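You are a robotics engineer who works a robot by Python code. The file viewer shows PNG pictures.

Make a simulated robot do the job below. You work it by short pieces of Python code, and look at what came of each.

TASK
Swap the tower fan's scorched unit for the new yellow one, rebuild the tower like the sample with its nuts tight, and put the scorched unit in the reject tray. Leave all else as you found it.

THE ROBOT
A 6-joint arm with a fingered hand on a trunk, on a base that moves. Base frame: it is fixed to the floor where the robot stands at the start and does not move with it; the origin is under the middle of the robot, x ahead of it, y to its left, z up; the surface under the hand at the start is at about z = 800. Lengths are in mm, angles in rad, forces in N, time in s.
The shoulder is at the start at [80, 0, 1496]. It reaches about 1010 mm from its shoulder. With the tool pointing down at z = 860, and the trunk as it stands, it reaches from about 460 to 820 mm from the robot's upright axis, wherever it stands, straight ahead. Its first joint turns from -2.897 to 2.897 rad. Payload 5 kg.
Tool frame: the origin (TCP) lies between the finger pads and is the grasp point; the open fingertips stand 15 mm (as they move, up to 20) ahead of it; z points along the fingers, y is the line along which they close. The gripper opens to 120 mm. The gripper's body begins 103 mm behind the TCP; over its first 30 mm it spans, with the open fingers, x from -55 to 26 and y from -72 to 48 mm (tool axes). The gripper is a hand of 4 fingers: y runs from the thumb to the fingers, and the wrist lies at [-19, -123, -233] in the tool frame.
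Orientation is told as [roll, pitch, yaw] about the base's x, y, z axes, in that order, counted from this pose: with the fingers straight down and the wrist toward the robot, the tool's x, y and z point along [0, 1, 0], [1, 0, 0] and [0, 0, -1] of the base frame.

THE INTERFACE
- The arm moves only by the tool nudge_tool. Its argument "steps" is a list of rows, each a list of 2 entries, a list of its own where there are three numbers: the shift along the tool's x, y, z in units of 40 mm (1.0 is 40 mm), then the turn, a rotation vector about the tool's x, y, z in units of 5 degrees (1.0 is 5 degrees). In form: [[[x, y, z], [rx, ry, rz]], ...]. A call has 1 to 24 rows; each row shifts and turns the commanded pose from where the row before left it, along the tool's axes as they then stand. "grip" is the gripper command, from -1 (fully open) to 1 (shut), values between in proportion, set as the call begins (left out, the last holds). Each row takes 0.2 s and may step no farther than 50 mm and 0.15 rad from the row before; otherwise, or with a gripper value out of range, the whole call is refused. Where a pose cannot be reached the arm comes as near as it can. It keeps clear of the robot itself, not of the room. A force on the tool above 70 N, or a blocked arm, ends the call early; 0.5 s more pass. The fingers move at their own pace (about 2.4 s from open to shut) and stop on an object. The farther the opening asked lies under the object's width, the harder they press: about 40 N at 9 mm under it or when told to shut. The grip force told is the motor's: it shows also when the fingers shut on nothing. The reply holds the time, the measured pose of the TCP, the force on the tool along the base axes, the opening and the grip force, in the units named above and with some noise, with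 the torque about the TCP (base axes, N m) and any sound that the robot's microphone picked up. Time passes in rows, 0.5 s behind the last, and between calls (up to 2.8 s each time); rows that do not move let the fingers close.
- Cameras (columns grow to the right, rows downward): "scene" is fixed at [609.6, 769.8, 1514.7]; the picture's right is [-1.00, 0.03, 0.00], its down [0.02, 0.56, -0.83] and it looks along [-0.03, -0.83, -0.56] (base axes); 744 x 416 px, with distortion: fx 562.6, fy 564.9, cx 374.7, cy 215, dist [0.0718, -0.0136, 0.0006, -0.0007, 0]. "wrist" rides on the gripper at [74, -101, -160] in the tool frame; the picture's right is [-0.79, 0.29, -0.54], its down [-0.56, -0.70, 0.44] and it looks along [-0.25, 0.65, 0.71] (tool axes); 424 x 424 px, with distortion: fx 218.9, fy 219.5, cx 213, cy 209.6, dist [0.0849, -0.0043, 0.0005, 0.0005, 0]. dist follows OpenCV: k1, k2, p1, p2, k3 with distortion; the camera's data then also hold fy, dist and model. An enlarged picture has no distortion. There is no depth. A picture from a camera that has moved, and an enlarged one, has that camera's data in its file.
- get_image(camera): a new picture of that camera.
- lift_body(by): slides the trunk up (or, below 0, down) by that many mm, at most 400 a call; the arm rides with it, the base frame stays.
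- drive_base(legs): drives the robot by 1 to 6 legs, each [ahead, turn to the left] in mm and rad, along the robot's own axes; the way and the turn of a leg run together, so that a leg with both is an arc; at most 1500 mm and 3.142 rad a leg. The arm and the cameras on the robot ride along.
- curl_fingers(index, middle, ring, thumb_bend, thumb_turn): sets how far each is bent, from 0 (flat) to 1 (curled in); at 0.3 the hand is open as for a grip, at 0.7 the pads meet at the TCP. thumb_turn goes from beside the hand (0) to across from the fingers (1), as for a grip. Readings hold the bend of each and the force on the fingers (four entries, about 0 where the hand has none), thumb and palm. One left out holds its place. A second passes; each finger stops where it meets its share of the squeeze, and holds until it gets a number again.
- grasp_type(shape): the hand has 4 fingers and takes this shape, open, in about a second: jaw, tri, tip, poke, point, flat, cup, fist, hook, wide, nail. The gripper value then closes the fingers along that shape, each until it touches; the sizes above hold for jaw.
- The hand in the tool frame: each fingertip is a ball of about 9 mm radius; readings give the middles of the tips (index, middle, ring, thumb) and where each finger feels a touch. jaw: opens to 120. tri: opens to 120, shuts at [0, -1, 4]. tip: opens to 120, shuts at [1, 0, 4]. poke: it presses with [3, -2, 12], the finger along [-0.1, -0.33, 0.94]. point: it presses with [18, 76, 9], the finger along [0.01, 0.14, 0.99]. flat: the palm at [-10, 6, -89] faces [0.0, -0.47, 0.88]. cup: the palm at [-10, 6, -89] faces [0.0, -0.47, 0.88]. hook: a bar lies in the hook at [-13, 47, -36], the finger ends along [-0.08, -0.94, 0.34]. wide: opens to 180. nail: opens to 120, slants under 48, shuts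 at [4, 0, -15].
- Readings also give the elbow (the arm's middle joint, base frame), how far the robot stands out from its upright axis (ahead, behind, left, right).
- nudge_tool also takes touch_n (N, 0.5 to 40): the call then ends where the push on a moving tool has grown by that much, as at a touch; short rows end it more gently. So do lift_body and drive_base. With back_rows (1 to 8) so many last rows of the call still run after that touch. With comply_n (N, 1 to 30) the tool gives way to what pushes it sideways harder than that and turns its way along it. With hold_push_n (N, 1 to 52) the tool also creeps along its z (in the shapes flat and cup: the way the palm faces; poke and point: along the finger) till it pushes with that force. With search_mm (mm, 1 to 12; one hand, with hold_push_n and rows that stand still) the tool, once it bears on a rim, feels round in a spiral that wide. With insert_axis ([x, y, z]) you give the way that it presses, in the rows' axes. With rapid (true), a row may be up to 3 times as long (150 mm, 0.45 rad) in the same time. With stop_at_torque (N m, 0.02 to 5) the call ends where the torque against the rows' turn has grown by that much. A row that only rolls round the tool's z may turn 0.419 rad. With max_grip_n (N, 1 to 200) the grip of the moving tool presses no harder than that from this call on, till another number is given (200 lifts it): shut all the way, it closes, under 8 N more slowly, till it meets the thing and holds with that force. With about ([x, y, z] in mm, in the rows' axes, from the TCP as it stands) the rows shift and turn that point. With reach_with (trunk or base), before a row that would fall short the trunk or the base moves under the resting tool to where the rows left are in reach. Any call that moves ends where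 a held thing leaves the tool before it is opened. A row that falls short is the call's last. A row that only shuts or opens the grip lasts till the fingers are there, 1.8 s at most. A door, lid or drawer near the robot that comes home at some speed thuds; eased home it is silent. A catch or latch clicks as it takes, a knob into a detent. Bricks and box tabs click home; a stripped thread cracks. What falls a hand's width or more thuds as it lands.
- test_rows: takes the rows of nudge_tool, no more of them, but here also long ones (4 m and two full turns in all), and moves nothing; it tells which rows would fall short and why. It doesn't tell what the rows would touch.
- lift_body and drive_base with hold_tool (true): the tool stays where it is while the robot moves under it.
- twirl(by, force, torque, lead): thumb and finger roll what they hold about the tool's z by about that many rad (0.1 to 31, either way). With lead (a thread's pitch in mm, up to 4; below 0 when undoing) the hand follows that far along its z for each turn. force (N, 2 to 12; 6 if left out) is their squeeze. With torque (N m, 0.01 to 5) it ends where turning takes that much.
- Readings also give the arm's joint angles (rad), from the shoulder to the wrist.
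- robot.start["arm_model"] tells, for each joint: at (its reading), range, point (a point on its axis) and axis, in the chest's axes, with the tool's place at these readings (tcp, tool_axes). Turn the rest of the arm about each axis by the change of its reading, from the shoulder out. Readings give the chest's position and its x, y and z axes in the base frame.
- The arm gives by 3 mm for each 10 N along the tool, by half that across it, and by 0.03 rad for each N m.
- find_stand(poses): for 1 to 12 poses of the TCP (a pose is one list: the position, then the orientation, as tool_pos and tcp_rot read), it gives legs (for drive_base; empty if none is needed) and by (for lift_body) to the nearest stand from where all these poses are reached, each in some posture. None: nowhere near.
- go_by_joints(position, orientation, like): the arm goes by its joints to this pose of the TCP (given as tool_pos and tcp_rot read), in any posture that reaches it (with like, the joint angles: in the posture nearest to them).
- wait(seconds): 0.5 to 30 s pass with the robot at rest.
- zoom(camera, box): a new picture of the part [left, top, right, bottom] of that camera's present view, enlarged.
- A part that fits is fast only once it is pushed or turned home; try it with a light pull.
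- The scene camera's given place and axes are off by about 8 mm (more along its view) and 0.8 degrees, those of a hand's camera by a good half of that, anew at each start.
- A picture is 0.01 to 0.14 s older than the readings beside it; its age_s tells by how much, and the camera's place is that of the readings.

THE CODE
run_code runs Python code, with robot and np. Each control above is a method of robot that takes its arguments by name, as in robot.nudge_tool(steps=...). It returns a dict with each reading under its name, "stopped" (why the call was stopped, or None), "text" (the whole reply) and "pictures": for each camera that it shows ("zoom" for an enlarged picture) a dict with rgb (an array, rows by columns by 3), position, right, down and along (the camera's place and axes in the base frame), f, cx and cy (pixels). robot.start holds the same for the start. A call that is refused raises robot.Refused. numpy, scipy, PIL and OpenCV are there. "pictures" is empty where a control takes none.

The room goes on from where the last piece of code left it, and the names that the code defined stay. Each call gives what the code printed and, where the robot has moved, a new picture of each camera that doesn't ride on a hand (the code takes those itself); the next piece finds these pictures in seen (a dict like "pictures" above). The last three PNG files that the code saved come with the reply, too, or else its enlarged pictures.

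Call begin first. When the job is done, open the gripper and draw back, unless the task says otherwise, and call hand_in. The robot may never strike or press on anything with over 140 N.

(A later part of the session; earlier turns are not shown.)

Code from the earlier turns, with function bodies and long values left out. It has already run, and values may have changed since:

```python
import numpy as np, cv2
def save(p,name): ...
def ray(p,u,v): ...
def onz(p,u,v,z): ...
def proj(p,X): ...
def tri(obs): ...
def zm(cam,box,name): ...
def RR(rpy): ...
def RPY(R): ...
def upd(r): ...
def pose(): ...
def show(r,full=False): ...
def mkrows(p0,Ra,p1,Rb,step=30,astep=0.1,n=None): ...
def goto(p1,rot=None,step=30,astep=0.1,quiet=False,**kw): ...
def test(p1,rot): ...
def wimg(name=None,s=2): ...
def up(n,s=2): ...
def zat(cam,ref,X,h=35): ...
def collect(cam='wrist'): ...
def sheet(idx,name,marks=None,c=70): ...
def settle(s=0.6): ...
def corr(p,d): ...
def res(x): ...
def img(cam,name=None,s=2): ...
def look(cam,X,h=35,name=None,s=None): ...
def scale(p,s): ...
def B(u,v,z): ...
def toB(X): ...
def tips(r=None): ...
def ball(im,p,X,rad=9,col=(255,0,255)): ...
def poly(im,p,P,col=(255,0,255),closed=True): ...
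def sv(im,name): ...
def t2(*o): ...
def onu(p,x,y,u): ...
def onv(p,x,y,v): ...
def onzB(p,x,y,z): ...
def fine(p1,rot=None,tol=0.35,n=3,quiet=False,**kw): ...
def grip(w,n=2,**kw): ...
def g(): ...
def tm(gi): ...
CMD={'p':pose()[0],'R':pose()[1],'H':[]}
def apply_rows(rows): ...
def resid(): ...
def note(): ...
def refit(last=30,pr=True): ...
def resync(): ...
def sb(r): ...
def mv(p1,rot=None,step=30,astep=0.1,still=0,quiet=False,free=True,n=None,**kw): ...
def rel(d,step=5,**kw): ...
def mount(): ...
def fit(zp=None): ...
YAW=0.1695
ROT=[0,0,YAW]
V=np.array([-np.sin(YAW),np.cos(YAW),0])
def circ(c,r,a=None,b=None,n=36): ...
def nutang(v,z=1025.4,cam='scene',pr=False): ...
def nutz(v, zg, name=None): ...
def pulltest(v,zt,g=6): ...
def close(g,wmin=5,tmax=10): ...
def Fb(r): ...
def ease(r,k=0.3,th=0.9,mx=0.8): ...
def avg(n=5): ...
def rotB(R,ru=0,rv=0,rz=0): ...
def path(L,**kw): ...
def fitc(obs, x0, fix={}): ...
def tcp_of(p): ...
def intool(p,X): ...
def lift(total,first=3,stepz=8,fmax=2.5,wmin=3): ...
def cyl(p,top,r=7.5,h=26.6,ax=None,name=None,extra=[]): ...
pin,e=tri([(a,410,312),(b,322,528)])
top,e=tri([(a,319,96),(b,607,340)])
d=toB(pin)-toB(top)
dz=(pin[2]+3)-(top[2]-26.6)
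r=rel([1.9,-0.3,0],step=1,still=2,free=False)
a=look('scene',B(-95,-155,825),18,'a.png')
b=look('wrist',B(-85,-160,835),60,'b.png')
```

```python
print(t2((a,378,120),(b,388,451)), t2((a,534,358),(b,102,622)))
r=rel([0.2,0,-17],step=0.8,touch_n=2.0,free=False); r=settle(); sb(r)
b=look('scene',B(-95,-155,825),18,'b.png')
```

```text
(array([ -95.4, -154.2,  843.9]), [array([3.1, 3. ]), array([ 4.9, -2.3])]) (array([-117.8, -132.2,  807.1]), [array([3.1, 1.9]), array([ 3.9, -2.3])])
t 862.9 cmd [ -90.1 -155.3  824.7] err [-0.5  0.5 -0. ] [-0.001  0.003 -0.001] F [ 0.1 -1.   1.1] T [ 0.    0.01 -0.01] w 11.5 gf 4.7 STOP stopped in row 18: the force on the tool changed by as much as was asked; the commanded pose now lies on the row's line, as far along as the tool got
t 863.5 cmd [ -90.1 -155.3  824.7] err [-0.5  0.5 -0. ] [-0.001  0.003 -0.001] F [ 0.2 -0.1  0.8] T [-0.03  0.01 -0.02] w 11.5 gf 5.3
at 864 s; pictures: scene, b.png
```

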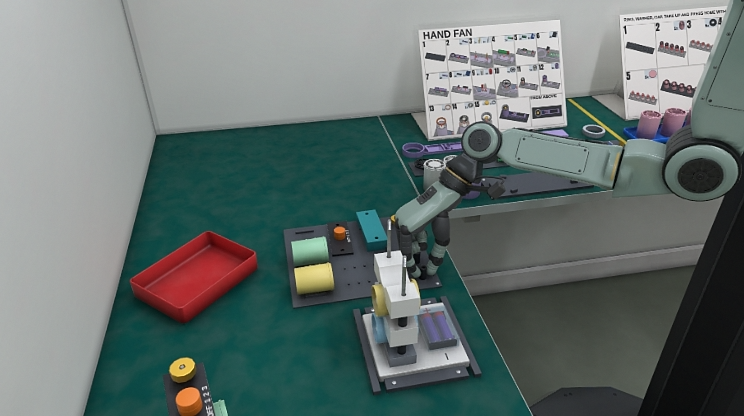

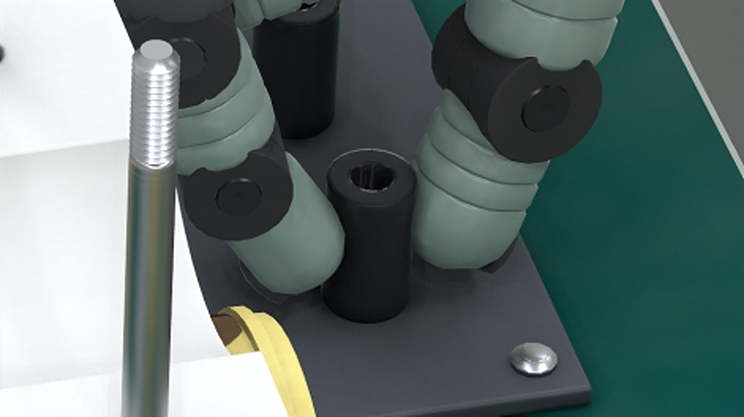

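```python
grip(30,n=3)
rel([0,0,45],step=6,still=1)
mv(B(-70,-170,1000),step=40,quiet=True)
upd(robot.grasp_type(shape='tri')); grip(62,n=4)
mv(B(-20,-110,1085),ROT,step=40,still=1)
for P in[(0,34,1085),(3,36,1070),(-2,32,1060),(1,34,1050),(1,34,1020)]: mv(B(*P),ROT,step=40,still=1)
refit(5)
r=mv(B(1.3,34,975),ROT,step=5,still=1,touch_n=3)
a=look('scene',B(0,30,1000),50,'a.png')
if not r['stopped']: r=mv(B(1.3,34,950),ROT,step=2,still=2,touch_n=2.5)
print(r['finger forces'],r.get('touch'))
b=look('scene',B(0,30,985),50,'b.png'); c=look('wrist',CMD['p']+[0,0,20],110,'c.png')
```

```text
t 865.3 cmd [ -90.1 -155.3  824.7] err [-0.4  0.5 -0.2] [-0.001  0.003 -0.001] F [-0.   0.2  0.3] T [-0.02 -0.02 -0.02] w 30.4 gf 0.1 
t 867.3 cmd [ -90.1 -155.3  869.7] err [-0.7 -0.7 -1.2] [-0.001  0.003 -0.001] F [-0.8  0.2  0.4] T [-0.04 -0.01  0.01] w 30.6 gf 0.0 
t 871.7 cmd [ -70. -170. 1000.] err [ 0.1  2.9 -2.4] [-0.001  0.003 -0.001] F [-0.2  0.   0. ] T [ 0.    0.01 -0.02] w 62.0 gf 0.1 
t 873.0 cmd [ -20. -110. 1085.] err [-2.2  2.5 -2.1] [-0.004  0.001 -0.001] F [0.2 0.2 0.7] T [ 0.01 -0.02 -0.02] w 62.0 gf 0.1 
t 874.4 cmd [   0.   34. 1085.] err [-1.1  1.4 -1.4] [-0.002  0.002 -0.001] F [ 0.2 -0.3 -0.1] T [ 0.03  0.02 -0.01] w 62.0 gf 0.1 
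t 875.0 cmd [   3.   36. 1070.] err [-1.3  0.9 -0.7] [-0.002  0.002 -0.001] F [-0.8 -0.9  0.5] T [-0.02  0.   -0.01] w 62.0 gf 0.0 
t 875.9 cmd [  -2.   32. 1060.] err [-0.9  1.8 -2.1] [-0.002  0.002 -0.001] F [ 0.   0.  -0.2] T [-0.02  0.01 -0.02] w 62.0 gf 0.1 
t 876.4 cmd [   1.   34. 1050.] err [-1.1  1.9 -2.5] [-0.003  0.004 -0.001] F [ 0.7  0.4 -0.5] T [-0.   -0.02 -0.03] w 62.0 gf 0.0 
t 877.0 cmd [   1.   34. 1020.] err [ 0.4  2.  -1.9] [-0.003  0.004  0.001] F [-0.1 -0.1 -0.2] T [ 0.02 -0.02  0.  ] w 62.0 gf 0.0 
refit 5 [-1.0958  1.4165 -1.72   -0.0023  0.0022 -0.0011] rms [0.6202 0.494  0.625  0.0002 0.001  0.0008]
t 879.2 cmd [  1.3  34.  975. ] err [-0.  -2.2 -0.8] [-0.002  0.002 -0.001] F [-0.2  0.2  1.1] T [ 0.01 -0.02  0.01] w 62.0 gf 0.0 
t 882.4 cmd [  1.3  34.  950. ] err [0.4 0.4 1.1] [-0.002  0.002 -0.001] F [ 0.1 -0.6 -0.2] T [-0.03 -0.04  0.  ] w 62.0 gf 0.2 
[0.1, 0.0, 0.0, 0.0, 0.1, 0.1] None
at 882 s; pictures: scene, a.png, b.png, c.png
```

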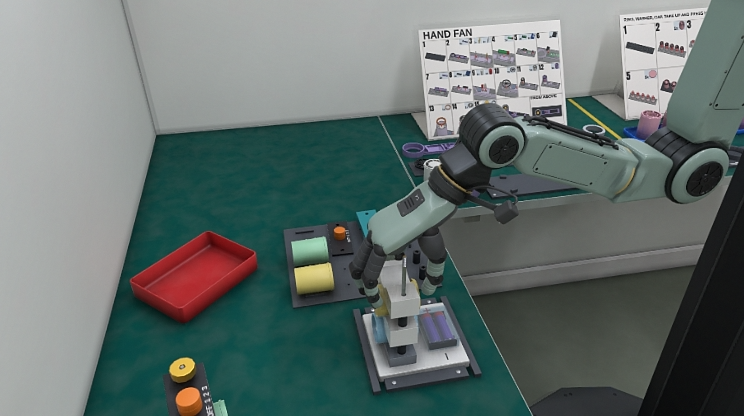

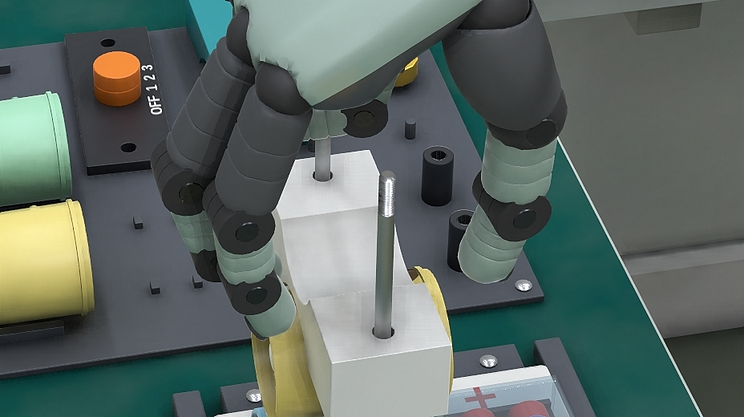

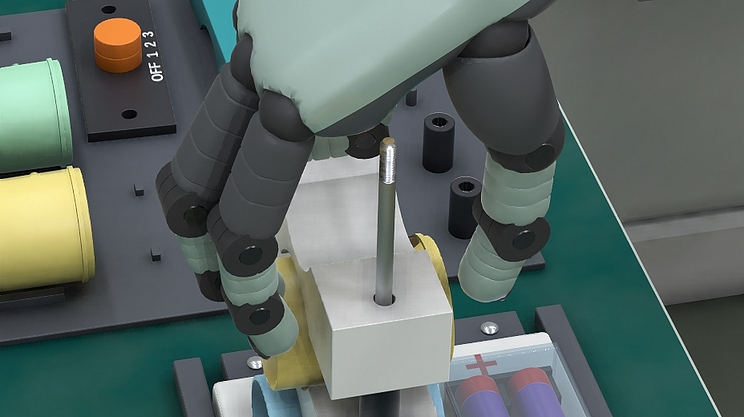

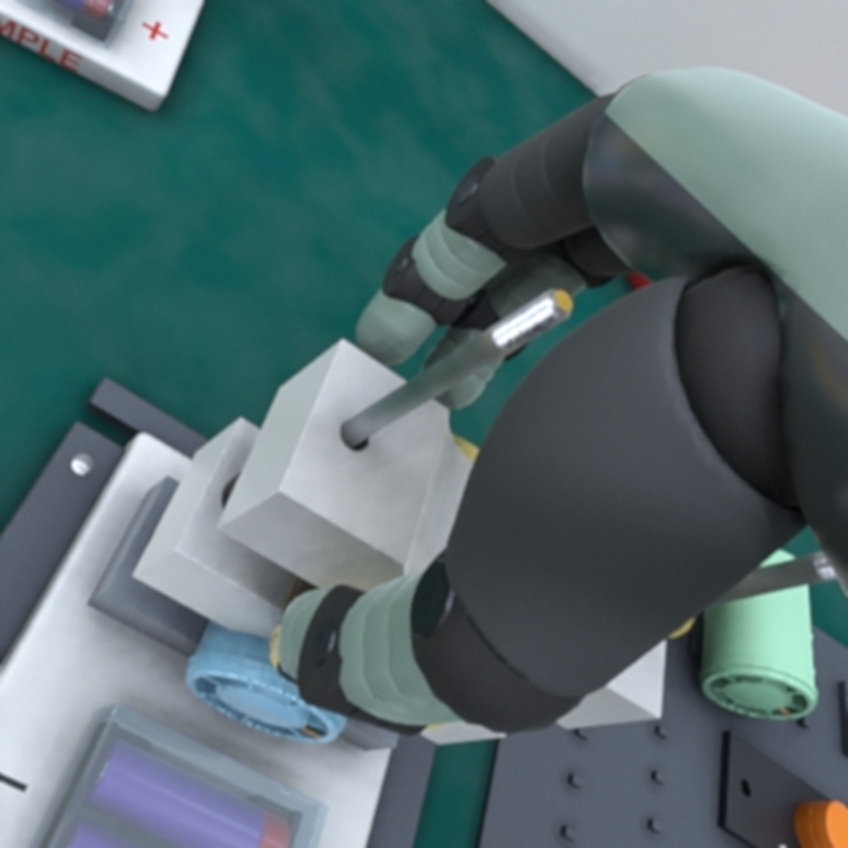

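```python
r=close(14)
a=look('scene',B(0,30,950),35,'a.png')
r=lift(114,first=2.5,stepz=8,wmin=25)
print(r['finger forces'],r.get('touch'))
b=look('scene',CMD['p']-[0,0,15]-20*V,35,'b.png'); c=look('wrist',CMD['p']-[0,0,15],80,'c.png')
```

```text
t 885.0 cmd [  1.3  34.  950. ] err [ 0.3 -1.   1. ] [-0.002 -0.    -0.001] F [ 2.8  0.4 -0. ] T [-0.   -0.02  0.02] w 37.6 gf 13.9 
 ff [7.8, 6.7, 0.0, 0.0, 11.9, 0.0] tips [[10.9, 27.5, 4.5], [-11.7, 27.9, 5.3], [-33.0, -4.4, -77.8], [-0.8, -29.4, 2.7]] touch [[10.6, 21.2, 4.8], [-12.6, 20.7, 5.1], None, [0.0, -23.1, 3.0]]
t 885.9 cmd [  2.1  34.  952.5] err [ 0.3 -0.9 -1.1] [-0.002  0.002  0.001] F [ 1.8  1.9 -1.3] T [ 0.01 -0.06  0.04] w 37.2 gf 13.7 
t 886.8 cmd [  2.6  34.6 955. ] err [ 0.6 -1.2  0.2] [-0.002  0.002 -0.001] F [ 0.5  0.8 -0.8] T [ 0.02  0.02 -0.02] w 37.1 gf 13.8 
t 888.1 cmd [  2.6  34.6 963. ] err [-0.4 -0.5 -0.5] [-0.002  0.002 -0.001] F [-0.3 -0.  -0.7] T [ 0.02 -0.    0.02] w 37.1 gf 13.4 
t 889.4 cmd [  2.6  34.6 971. ] err [ 0.1 -0.6  1.7] [-0.002  0.002  0.001] F [ 0.9  1.2 -1.1] T [ 0.02 -0.02 -0.01] w 37.1 gf 14.4 
t 890.7 cmd [  2.6  34.9 979. ] err [-0.  -1.3  1.5] [-0.002  0.002 -0.001] F [ 1.6  0.3 -1. ] T [ 0.   -0.03  0.04] w 37.1 gf 14.0 
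t 892.0 cmd [  3.1  34.9 987. ] err [-1.  -0.3  0.8] [-0.002  0.002 -0.001] F [-0.7 -0.3 -0.2] T [ 0.03  0.02 -0.02] w 37.1 gf 14.1 
t 893.3 cmd [  3.1  34.9 995. ] err [-0.8 -1.9  2. ] [-0.002  0.002 -0.001] F [-0.3 -0.5 -0.3] T [ 0.03  0.02 -0.02] w 37.1 gf 13.7 
t 894.6 cmd [   3.1   34.9 1003. ] err [ 0.7 -1.5  1. ] [-0.002 -0.     0.   ] F [ 0.9 -0.4 -0.5] T [-0.01 -0.06  0.01] w 37.1 gf 13.9 
t 896.0 cmd [   3.1   34.9 1011. ] err [ 0.1 -1.5  0.7] [-0.002  0.002 -0.001] F [-0.1 -0.9 -0.8] T [ 0.02 -0.    0.  ] w 37.1 gf 14.3 
t 897.3 cmd [   3.1   34.7 1019. ] err [ 0.7 -0.7  2. ] [-0.002  0.002 -0.001] F [ 0.   0.6 -0.8] T [ 0.03  0.05 -0.03] w 37.1 gf 13.6 
t 898.6 cmd [   3.1   34.7 1027. ] err [-0.5 -1.9  0.9] [-0.002 -0.     0.   ] F [ 1.  -0.4 -0.8] T [ 0.02 -0.01  0.01] w 37.1 gf 14.0 
t 899.9 cmd [   3.4   34.7 1035. ] err [-0.7 -1.   2.5] [-0.002  0.002 -0.001] F [-0.4 -1.5 -1. ] T [-0.01 -0.03 -0.01] w 37.1 gf 13.8 
t 901.2 cmd [   3.4   34.2 1043. ] err [ 0.4 -0.6  0.8] [-0.002  0.002 -0.001] F [-0.7 -0.  -0.6] T [ 0.    0.01 -0.01] w 37.1 gf 13.7 
t 902.7 cmd [   3.4   34.2 1051. ] err [-0.4 -0.8  1. ] [-0.002  0.002  0.001] F [ 0.2 -0.1 -0.4] T [-0.02  0.    0.01] w 37.1 gf 14.1 
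t 903.9 cmd [   3.4   34.2 1059. ] err [-2.1 -1.   1.1] [-0.002  0.002 -0.001] F [ 0.   0.2 -1.3] T [ 0.05 -0.06  0.01] w 37.1 gf 13.7 
t 904.8 cmd [   3.4   34.2 1064. ] err [ 0.1 -1.   2.4] [-0.002  0.002 -0.001] F [-0.3 -0.4 -0.2] T [-0.   -0.01  0.  ] w 37.1 gf 14.0 
[7.2, 6.1, 0.0, 0.0, 13.3, 0.0] [[10.5, 20.9, 5.5], [-12.1, 20.4, 4.5], None, [0.2, -23.1, 3.7]]
at 905 s; pictures: scene, a.png, b.png, c.png
```

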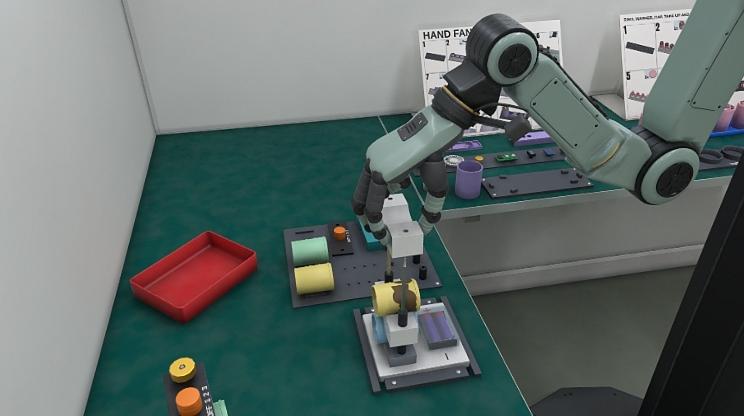

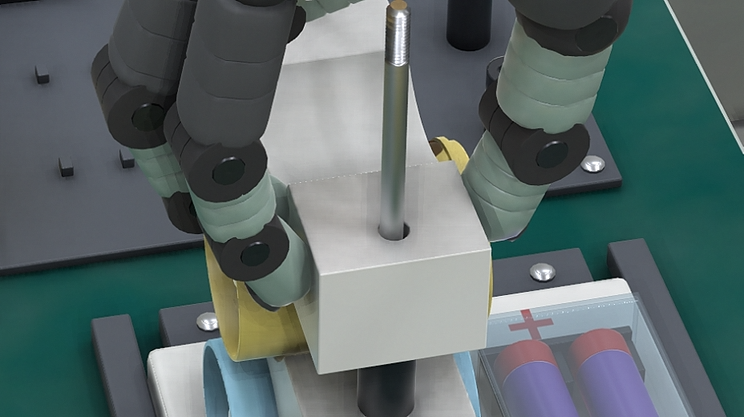

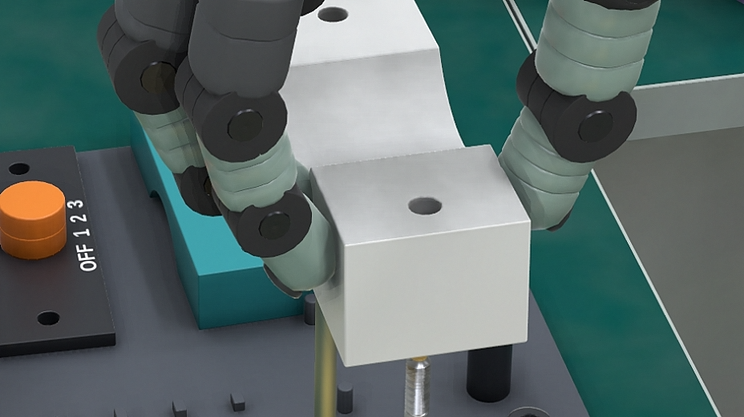

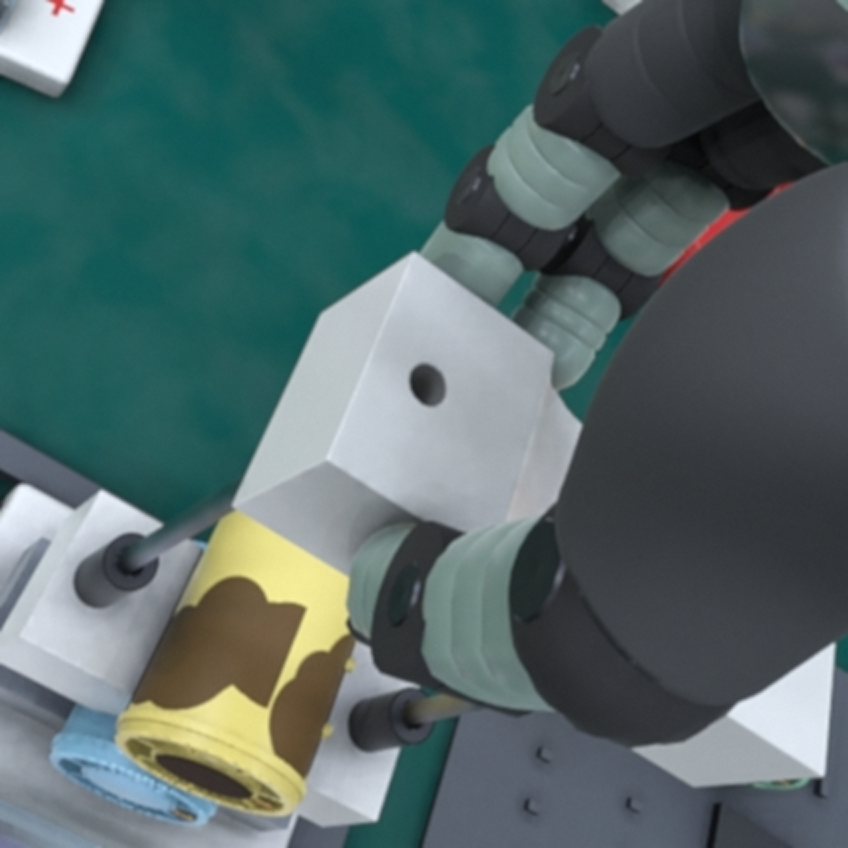

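```python
SADREF=(b,c,CMD['p'].copy())
print('hole',t2((b,425,206),(c,428,385)),'far',onv(b,333,15,-46),'FL',t2((b,530,222),(c,329,461)),'FLb',t2((b,527,342),(c,232,506)))
test(B(10,-425,850),ROT)
r=path([((3,34,1085),6),((0,-150,1085),15),((10,-425,940),15),((10,-425,860),10),((10,-425,836),5)])
if not r['stopped']:
    r=rel([0,0,-14],step=0.7,touch_n=2.5,free=False); r=settle(); sb(r)
    a=look('scene',CMD['p']-[0,0,5],35,'a.png')
    grip(62,n=3)
    rel([0,0,40],step=6,still=1)
b=look('scene',B(10,-455,825),30,'b.png');c=look('wrist',B(10,-440,815),80,'c.png')
```

```text
hole (array([  -1.1,   45.6, 1071.1]), [array([0.1, 0.1]), array([ 0.1, -0.1])]) far [  -0.7  -46.  1066.7] FL (array([ -22.9,   56.9, 1071.3]), [array([-0., -0.]), array([-0.,  0.])]) FLb (array([ -23.2,   59.2, 1038.2]), [array([0.2, 0.2]), array([ 0.3, -0.1])])
every row is in reach
fingertips at the last pose, as now bent (base frame): [[661.0, -303.0, 843.0], [666.0, -326.0, 843.0], [637.0, -352.0, 926.0], [607.0, -324.0, 845.0]]
t 906.0 cmd [   3.   34. 1085.] err [ 0.6 -0.3  0.7] [-0.002  0.002 -0.001] F [-0.5  0.4 -0.3] T [0.06 0.01 0.  ] w 37.1 gf 13.6 
t 909.3 cmd [   0. -150. 1085.] err [1.4 0.9 1.9] [-0.002  0.002  0.001] F [ 0.2  0.6 -1.2] T [ 0.01 -0.01  0.03] w 37.1 gf 14.0 
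t 914.0 cmd [  10. -425.  940.] err [ 2.6 -1.6  2.1] [-0.001  0.001 -0.001] F [-0.1  0.1 -0.1] T [ 0.03 -0.01 -0.03] w 37.2 gf 13.9 
t 915.9 cmd [  10. -425.  860.] err [ 2.5 -1.5  1.8] [-0.001  0.002  0.001] F [-0.1 -0.2 -0.2] T [0.   0.   0.03] w 37.2 gf 14.3 
t 917.1 cmd [  10. -425.  836.] err [ 2.3 -3.2  2.5] [-0.003  0.    -0.001] F [-0.2  1.1 -0.2] T [ 0.01 -0.01 -0.03] w 37.2 gf 14.4 
t 920.5 cmd [  10.  -425.   830.1] err [ 0.8 -1.7  0. ] [-0.004  0.001  0.001] F [-0.6  0.1  1.2] T [-0.02 -0.06  0.02] w 37.4 gf 13.4 STOP stopped in row 15: the force on the tool changed by as much as was asked; the commanded pose now lies on the row's line, as far along as the tool got
t 921.1 cmd [  10.  -425.   830.1] err [ 0.9 -1.7  0.1] [-0.004  0.001  0.001] F [-0.1  0.   0.8] T [-0.05 -0.03  0.02] w 37.4 gf 14.1 
t 923.1 cmd [  10.  -425.   830.1] err [ 1.  -1.8 -0.1] [-0.002  0.002 -0.001] F [-0.   0.   0.3] T [-0.01  0.01  0.01] w 61.6 gf 0.1 
t 924.9 cmd [  10.  -425.   870.1] err [ 2.3 -3.  -0.8] [-0.002  0.002 -0.001] F [ 0.4 -0.7 -0.8] T [-0.04  0.04  0.  ] w 61.6 gf 0.1
at 925 s; pictures: scene, a.png, b.png, c.png
```

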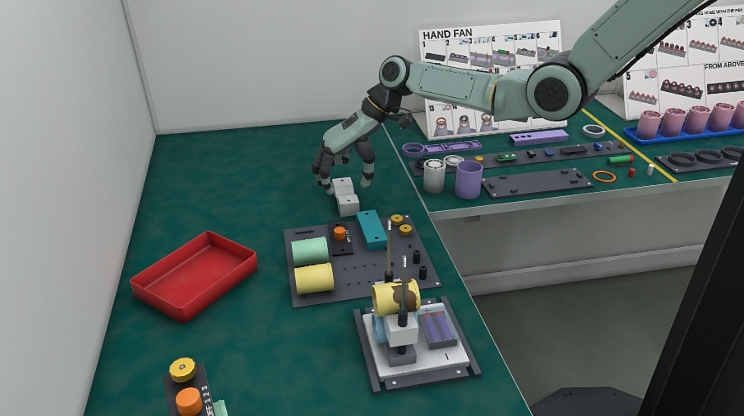

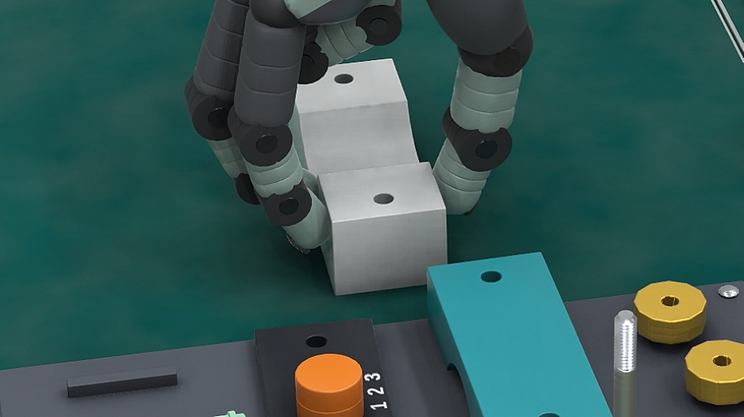

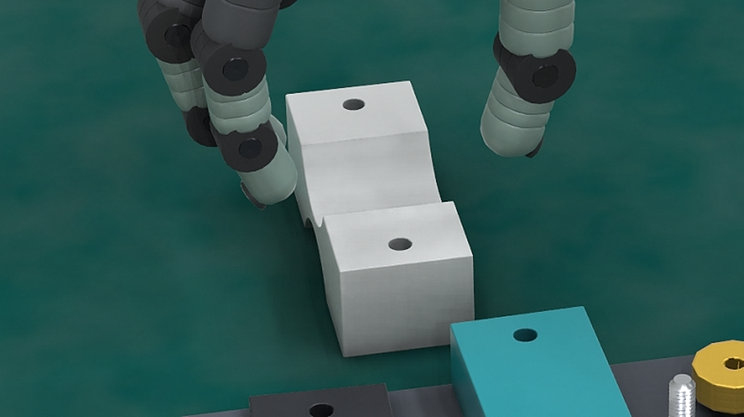

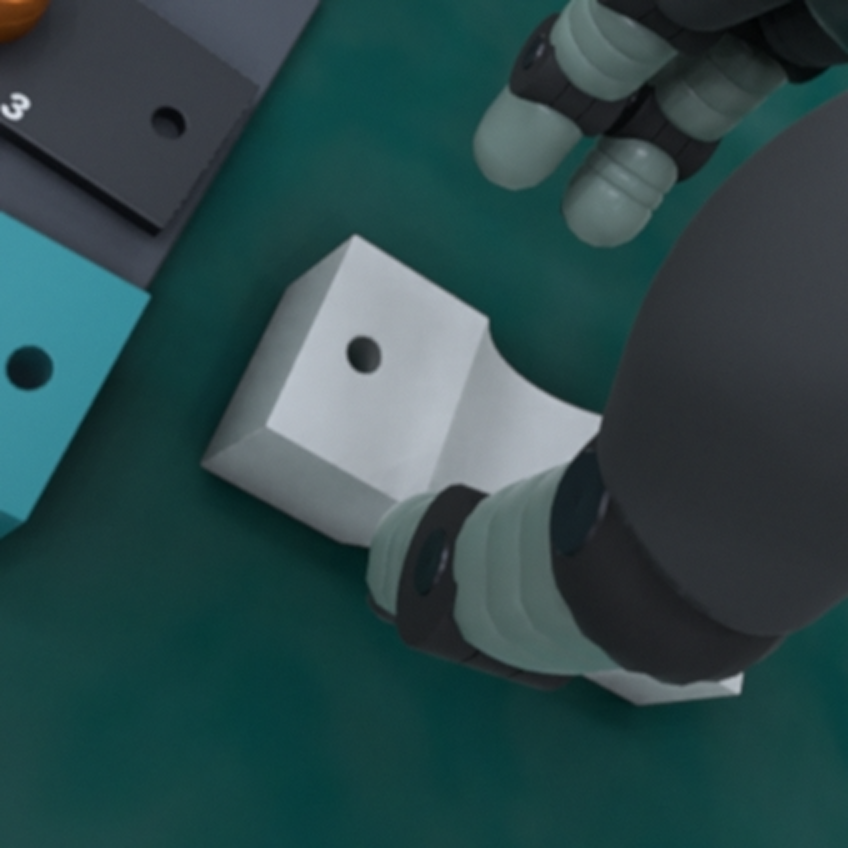

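```python
print('saddle holes',t2((b,400,244),(c,364,354)),onzB(b,353,104,833.5))
SADPARK=CMD['p'].copy()
mv(B(30,-400,960),step=40,quiet=True)
mv(B(120,-300,980),[0,0,YAW],step=40,still=2)
a=look('scene',[930,-98,815],50,'a.png'); b=look('wrist',[930,-98,815],70,'b.png')
```

```text
saddle holes (array([   7.4, -413.4,  836.8]), [array([-1.4, -1. ]), array([-2.5,  1.6])]) [   7.1 -510.5  833.5]
t 927.5 cmd [ 120. -300.  980.] err [ 1.5 -1.9 -1.4] [-0.002  0.002 -0.001] F [0.5 0.1 0.1] T [ 0.02 -0.    0.  ] w 61.7 gf 0.1
at 927 s; pictures: scene, a.png, b.png
```

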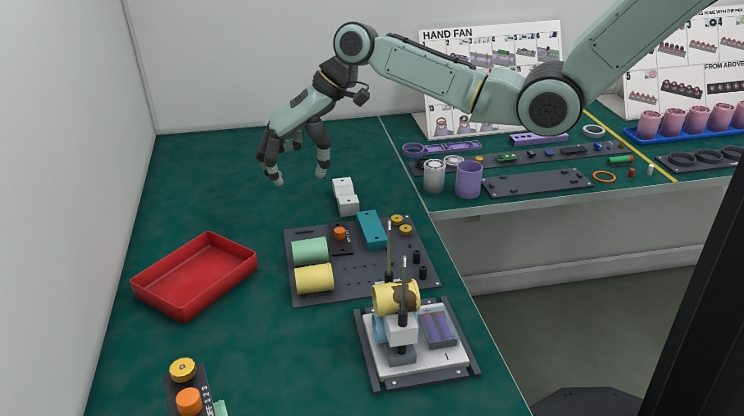

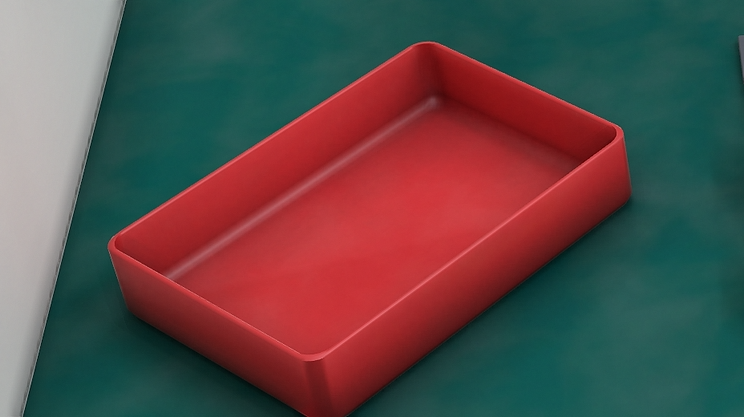

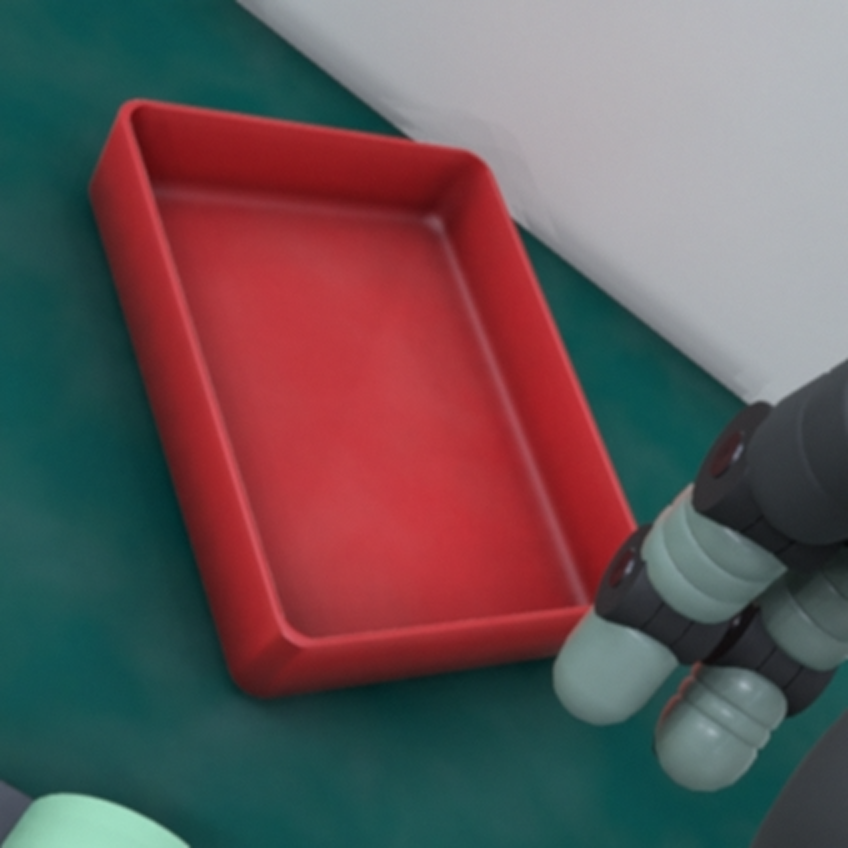

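```python
X1,e1=tri([(a,622,130),(b,297,644)]); X2,e2=tri([(a,314,360),(b,130,103)]); X3,e3=tri([(a,110,242),(b,478,155)])
print(X1.round(),X2.round(),X3.round(),e1,e2,e3); X4=onz(a,427,42,X1[2]); print(X4.round())
TC=(X1+X2+X3+X4)/4; dl=(X2-X1); print(TC.round(),np.linalg.norm(dl),np.linalg.norm(X3-X2),np.arctan2(dl[1],dl[0]))
print('wall',onz(a,20,416,800).round(),onz(a,125,5,800).round())
for P,rot in[([885,-115,845],[0,0,0.1]),([885,-115,845],[0,-0.2,0.1]),([885,-115,845],[0,0,0.9]),([900,-95,845],[0,0,-0.5])]:
    print(P,rot); test(P,rot); print(robot.find_stand(poses=[P+rot])['text'].split('\n')[:4])
```

```text
[ 812. -119.  841.] [919.  32. 841.] [1026.  -46.  842.] [array([0.8, 0.5]), array([ 1.4, -1. ])] [array([-2. , -1.6]), array([-2.9,  1.7])] [array([0.2, 0.3]), array([ 0.4, -0.2])]
[ 918. -195.  841.]
[919. -82. 841.] 185.01220221848186 131.8348064100885 0.9508424949826955
wall [1054.   18.  800.] [1106. -293.  800.]
[885, -115, 845] [0, 0, 0.1]
would fall short: row 6, 7, 8 (row 6: the arm is stretched; short by 21.0 mm and 0.0 rad; the last pose is in reach with the trunk moved by -150.0 mm; with reach_with the robot looks for a place from which the rows are in reach)
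fingertips at the last pose, as now bent (base frame): [[924.0, -98.0, 842.0], [926.0, -121.0, 842.0], [880.0, -148.0, 913.0], [844.0, -118.0, 842.0]]
['legs: [[150.0, 0.0]]', 'by: -200.0']
[885, -115, 845] [0, -0.2, 0.1]
would fall short: row 6, 7, 8 (row 6: the arm is stretched; short by 3.0 mm and 0.0 rad; the last pose is in reach with the trunk moved by -100.0 mm; with reach_with the robot looks for a place from which the rows are in reach)
fingertips at the last pose, as now bent (base frame): [[924.0, -98.0, 850.0], [927.0, -121.0, 850.0], [868.0, -149.0, 910.0], [846.0, -118.0, 835.0]]
['legs: [[75.0, 0.0]]', 'by: -300.0']
[885, -115, 845] [0, 0, 0.9]
would fall short: row 5, 6, 7, 8 (row 5: the arm is stretched; short by 28.0 mm and 0.087 rad; no clear posture reaches the last pose from here; it does with the base 100.0 mm ahead and 0.0 to the left and the trunk moved by -300.0; with reach_with the robot looks for a place from which the rows are in reach)
fingertips at the last pose, as now bent (base frame): [[901.0, -75.0, 842.0], [919.0, -89.0, 842.0], [906.0, -141.0, 913.0], [860.0, -146.0, 843.0]]
['legs: [[0.0, -0.321], [237.2, 0.0], [0.0, 0.321]]', 'by: -200.0']
[900, -95, 845] [0, 0, -0.5]
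would fall short: row 6, 7, 8 (row 6: the arm is stretched; short by 15.0 mm and 0.035 rad; the last pose is in reach with the trunk moved by -200.0 mm; with reach_with the robot looks for a place from which the rows are in reach)
fingertips at the last pose, as now bent (base frame): [[941.0, -102.0, 842.0], [930.0, -123.0, 842.0], [877.0, -119.0, 913.0], [864.0, -74.0, 843.0]]
['legs: [[150.0, 0.0]]', 'by: -200.0']
at 927 s; pictures: scene
```

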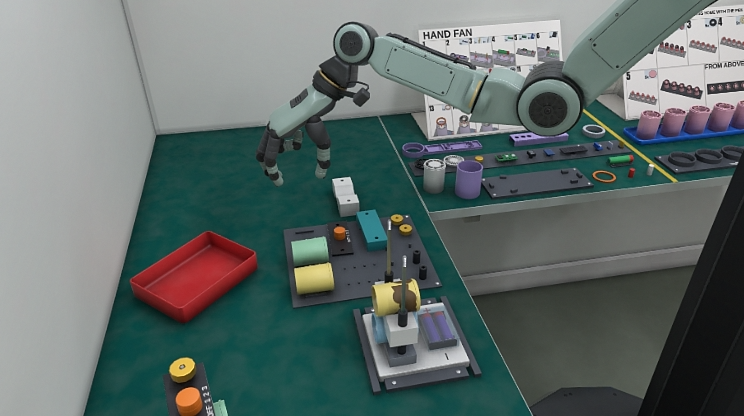

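```python
upd(robot.grasp_type(shape='tip')); grip(86,n=4)
RU=rotB(RR(ROT),ru=-0.12)
mv(B(40,-150,1085),RU,step=40,still=1)
for P in[(1,2,1085),(3,3,1070),(-1,1,1055),(1,2,1040),(1,2,1020)]: mv(B(*P),RU,step=40,still=1)
refit(5)
r=mv(B(1,1,965),RU,step=4,still=1,touch_n=2.5)
a=look('scene',B(0,0,985),55,'a.png')
if not r['stopped']: r=mv(B(1,1,930),RU,step=1.6,still=2,touch_n=2.5)
print(r['finger forces'],r.get('touch'),r['fingertips'])
b=look('scene',B(0,0,970),55,'b.png'); c=img('wrist','c.png')
```

```text
t 930.1 cmd [ 120. -300.  980.] err [ 2.5 -1.9 -0.9] [-0.002  0.002 -0.001] F [0.  0.1 0. ] T [-0.03 -0.01 -0.04] w 82.8 gf 0.0 
t 931.9 cmd [  40. -150. 1085.] err [ 3.2 -1.1  1.2] [-0.001 -0.001  0.001] F [0.3 0.7 0.5] T [0.01 0.01 0.01] w 82.8 gf 0.0 
t 933.3 cmd [   1.    2. 1085.] err [ 1.4 -2.7 -0.8] [-0.001 -0.001  0.001] F [-0.1 -0.5 -0.2] T [ 0.01 -0.02 -0.02] w 82.8 gf 0.0 
t 933.8 cmd [   3.    3. 1070.] err [ 0.9 -0.6 -0.8] [-0.001  0.001  0.002] F [-0.4 -0.3  0. ] T [-0.03  0.01  0.01] w 82.8 gf 0.1 
t 934.4 cmd [  -1.    1. 1055.] err [ 1.3 -2.7 -0.3] [-0.001 -0.001  0.001] F [0.5 0.7 0. ] T [-0.01 -0.01  0.01] w 82.8 gf 0.0 
t 935.2 cmd [   1.    2. 1040.] err [ 0.9 -2.  -1. ] [-0.001 -0.001  0.001] F [ 0.1 -0.3  0.2] T [-0.02  0.01  0.  ] w 82.8 gf 0.0 
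t 936.1 cmd [   1.    2. 1020.] err [ 0.3 -1.7  0. ] [-0.001 -0.001  0.001] F [ 0.9 -0.1  0.5] T [0.01 0.01 0.  ] w 82.8 gf 0.1 
refit 5 [ 1.2718 -1.7696 -0.58   -0.0009 -0.0006  0.0015] rms [0.4971 0.7196 0.3709 0.0001 0.0008 0.    ]
t 939.2 cmd [  1.   1. 965.] err [-0.7  0.9 -1.3] [-0.001  0.001  0.002] F [ 0.7 -0.   0.4] T [-0.02  0.02  0.01] w 82.8 gf 0.0 
t 944.2 cmd [  1.   1. 930.] err [-0.1  0.2 -1.9] [-0.001 -0.001  0.001] F [0.1 0.2 0.1] T [ 0.02  0.01 -0.01] w 82.8 gf 0.0 
[0.0, 0.0, 0.1, 0.0, 0.0, 0.0] None [[-0.2, 51.9, 5.8], [-11.9, -5.0, -54.4], [-32.5, -7.9, -64.2], [0.5, -53.5, 3.5]]
at 944 s; pictures: scene, a.png, b.png, c.png
```

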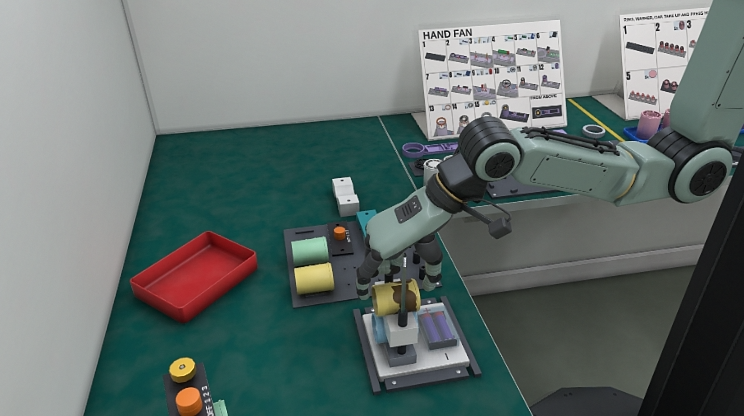

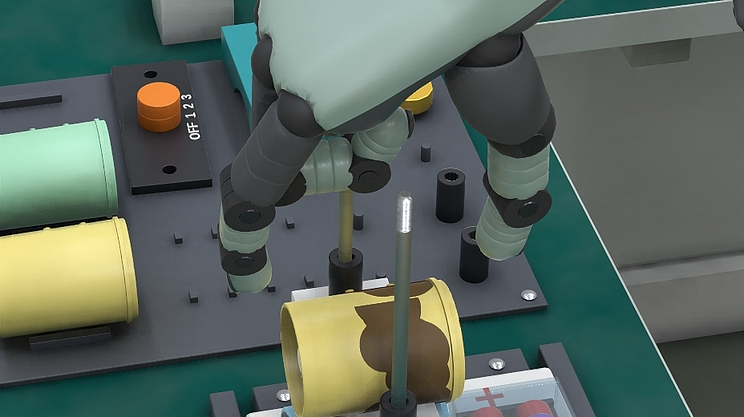

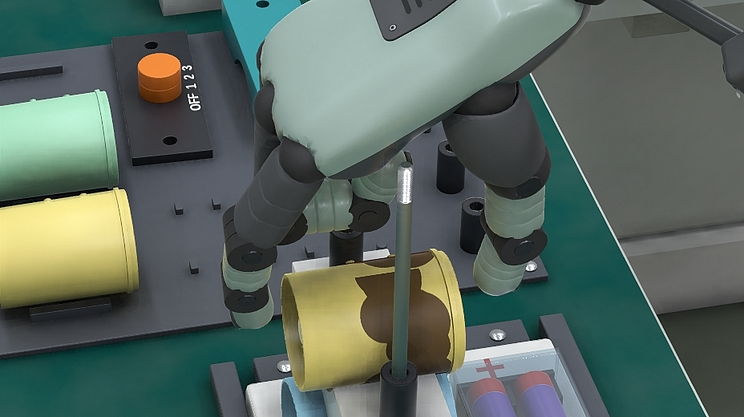

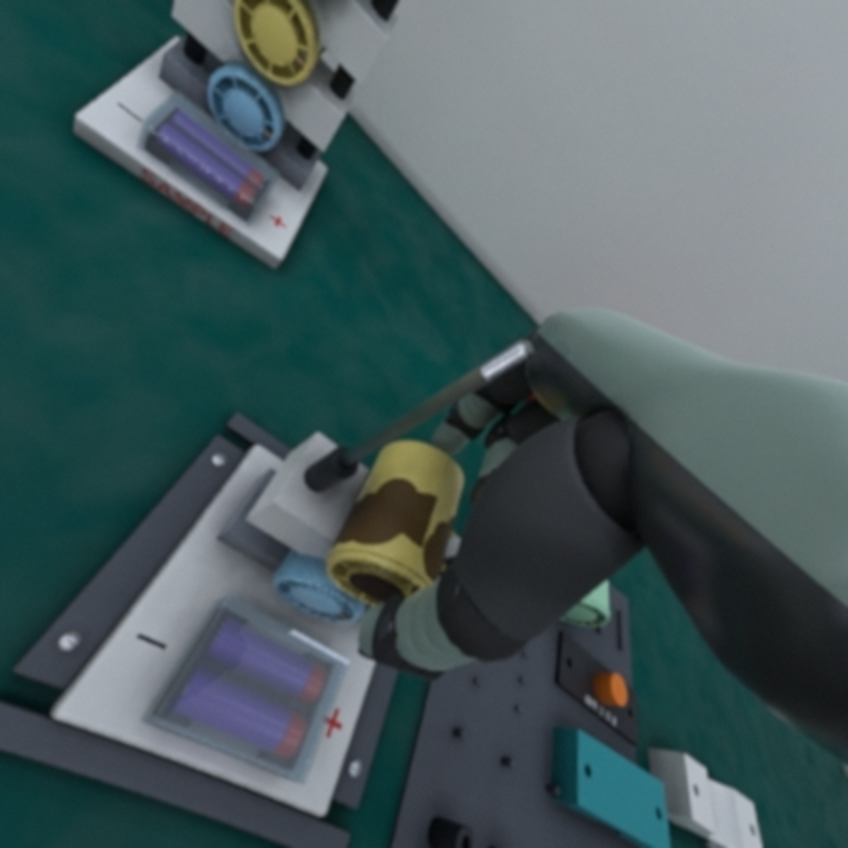

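```python
r=close(9,wmin=40)
a=look('scene',B(0,0,920),30,'a.png')
r=rel([0,0,5],step=1.5,still=3,free=False)
if Fb(r)[2]>-2 and not r['stopped']:
    r=rel([0,0,45],step=4,still=1,touch_n=3)
    if not r['stopped']: r=mv(B(1,1,1090),step=5,still=1,touch_n=3)
print(r['finger forces'],r.get('touch'))
b=look('scene',CMD['p']-[0,0,15],35,'b.png'); c=look('wrist',CMD['p']-[0,0,15],80,'c.png')
```

```text
t 946.4 cmd [  1.   1. 930.] err [-0.1  0.2 -1.8] [-0.001 -0.001  0.001] F [ 0.3 -0.1  0.4] T [-0.02 -0.04 -0.01] w 62.3 gf 9.6 
 ff [8.8, 0.0, 0.1, 0.0, 8.7, 0.1] tips [[0.0, 39.6, 4.7], [-11.0, -3.6, -68.3], [-33.0, -6.0, -77.4], [1.0, -42.5, 2.5]] touch [[-0.2, 33.2, 5.3], None, None, [-0.5, -35.0, 2.5]]
t 948.0 cmd [  1.   1. 935.] err [-1.1  0.8 -1.3] [-0.001 -0.001  0.001] F [ 0.1  0.  -0.6] T [0.   0.01 0.01] w 62.3 gf 9.1 
t 951.0 cmd [  1.   1. 980.] err [ 0.6 -0.5 -2.3] [-0.001 -0.001  0.001] F [-0.2  0.7 -1.4] T [0.   0.01 0.01] w 62.3 gf 8.3 
t 956.0 cmd [   1.    1. 1090.] err [-0.2 -0.6 -3.9] [-0.001 -0.001  0.001] F [ 0.5 -0.1 -0.4] T [ 0.05  0.01 -0.02] w 62.3 gf 9.1 
[8.8, 0.0, 0.0, 0.0, 8.9, 0.0] [[0.0, 34.1, 4.6], None, None, [-0.6, -33.6, 3.3]]
at 956 s; pictures: scene, a.png, b.png, c.png
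```

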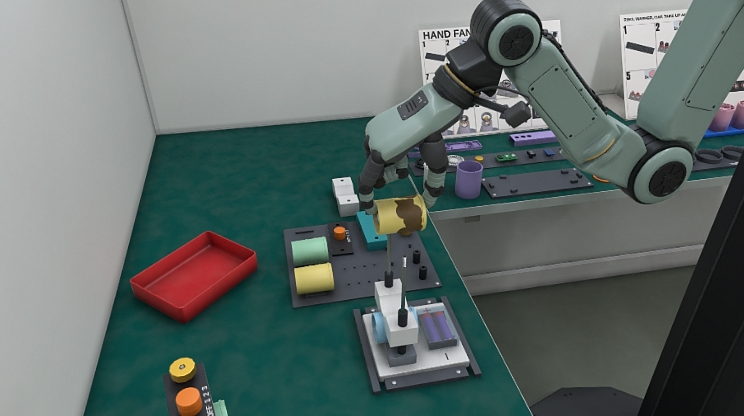

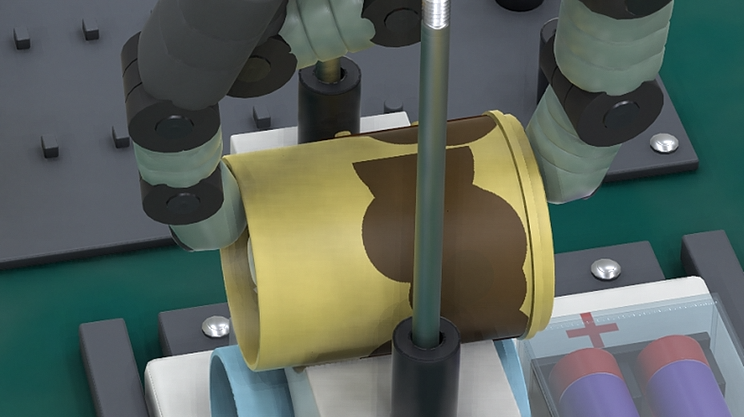

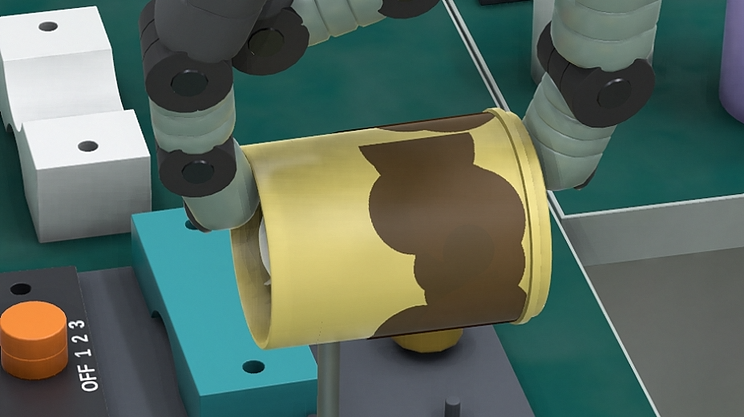

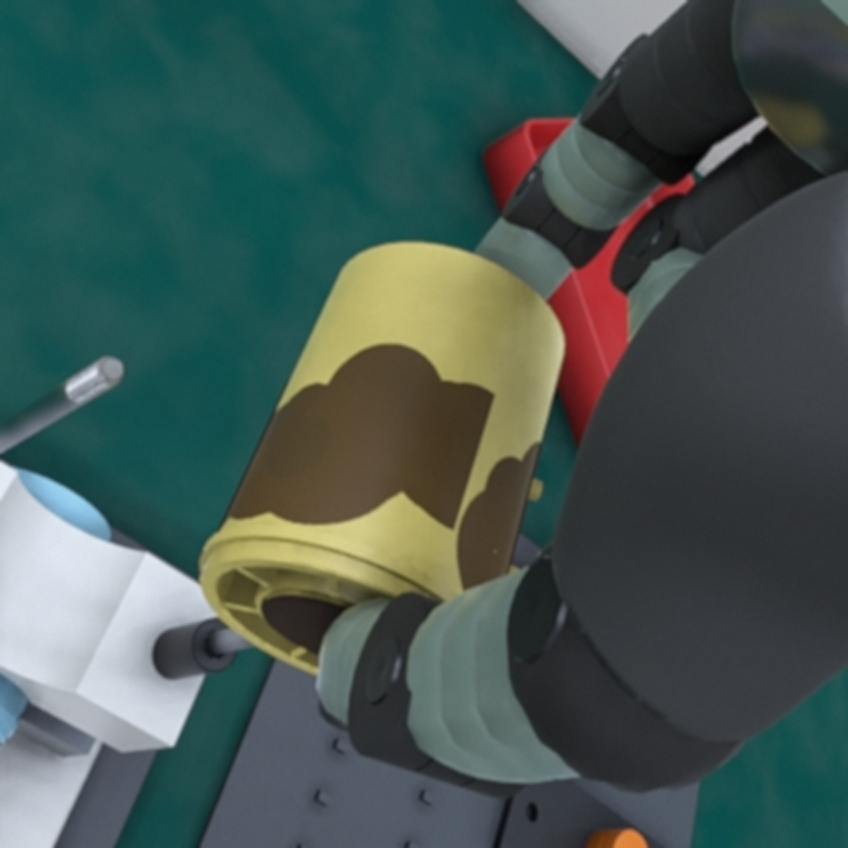

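```python
refit(3)
r=mv([690,-110,1088],step=15,still=1)
r=mv([775,-140,1000],step=15,still=1); print(r['elbow'])
r=upd(robot.lift_body(by=-180,hold_tool=True)); sb(r); print(r['elbow'],r['chest position'],r['joint angles'])
print(robot.test_rows(steps=mkrows(CMD['p'],CMD['R'],np.array([905,-102,920.]),CMD['R'],n=4)+mkrows(np.array([905,-102,920.]),CMD['R'],np.array([905,-102,840.]),CMD['R'],n=4))['text'])
```

```text
refit 3 [ 0.1498 -0.2506 -2.7    -0.0004 -0.0012  0.0015] rms [0.3686 0.3629 0.864  0.     0.     0.    ]
t 960.0 cmd [  99.8 -227.8 1088. ] err [-0.6 -2.2 -0.7] [-0.001  0.002 -0.   ] F [-0.9 -0.7 -0.4] T [ 0.02 -0.    0.01] w 62.2 gf 8.2 
t 962.3 cmd [ 178.5 -271.7 1000. ] err [-1.1 -1.1 -0.8] [-0.  0. -0.] F [-0.   1.  -0.2] T [ 0.02 -0.02 -0.01] w 62.2 gf 9.1 
[324.1, -66.1, 1176.8]
t 965.4 cmd [ 178.5 -271.7 1000. ] err [-0.6 -1.6 -0.2] [-0.    -0.001 -0.   ] F [-0.5  0.6 -0.4] T [ 0.02 -0.02  0.06] w 62.2 gf 9.0 
[376.1, -79.8, 1046.4] [-0.3, -1.0, 1318.0] [0.264, 0.749, 0.0, 1.515, 0.168, -1.623, -0.408]
every row is in reach
fingertips at the last pose, as now bent (base frame): [[944.0, -98.0, 834.0], [902.0, -107.0, 908.0], [904.0, -128.0, 919.0], [863.0, -112.0, 835.0]]
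at 965 s; pictures: scene
```

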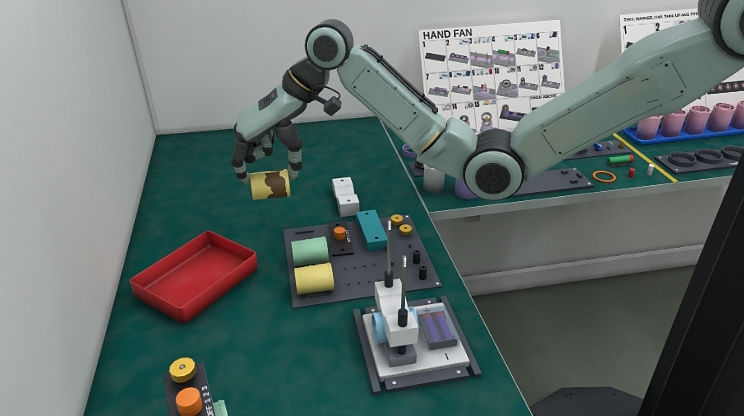

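```python
r=mv([905,-102,930],step=12,still=1,touch_n=6); print(r['elbow'])
if not r['stopped']: r=mv([905,-102,890],step=8,still=1,touch_n=4); print(r['elbow'])
a=look('scene',[905,-102,850],50,'a.png'); b=look('wrist',[905,-102,830],90,'b.png')
```

```text
t 972.0 cmd [ 313.1 -256.2  930. ] err [-1.9 -2.9 -2.1] [-0.001  0.002 -0.   ] F [-0.8 -0.3 -1.5] T [ 0.01 -0.   -0.01] w 62.2 gf 8.8 
[444.2, -60.6, 1141.2]
t 974.3 cmd [ 313.1 -256.2  890. ] err [-1.6 -1.2 -1.8] [-0.  0. -0.] F [ 0.3  0.5 -1.3] T [-0.    0.04  0.01] w 62.2 gf 9.2 
[444.3, -61.2, 1140.9]
at 974 s; pictures: scene, a.png, b.png
```

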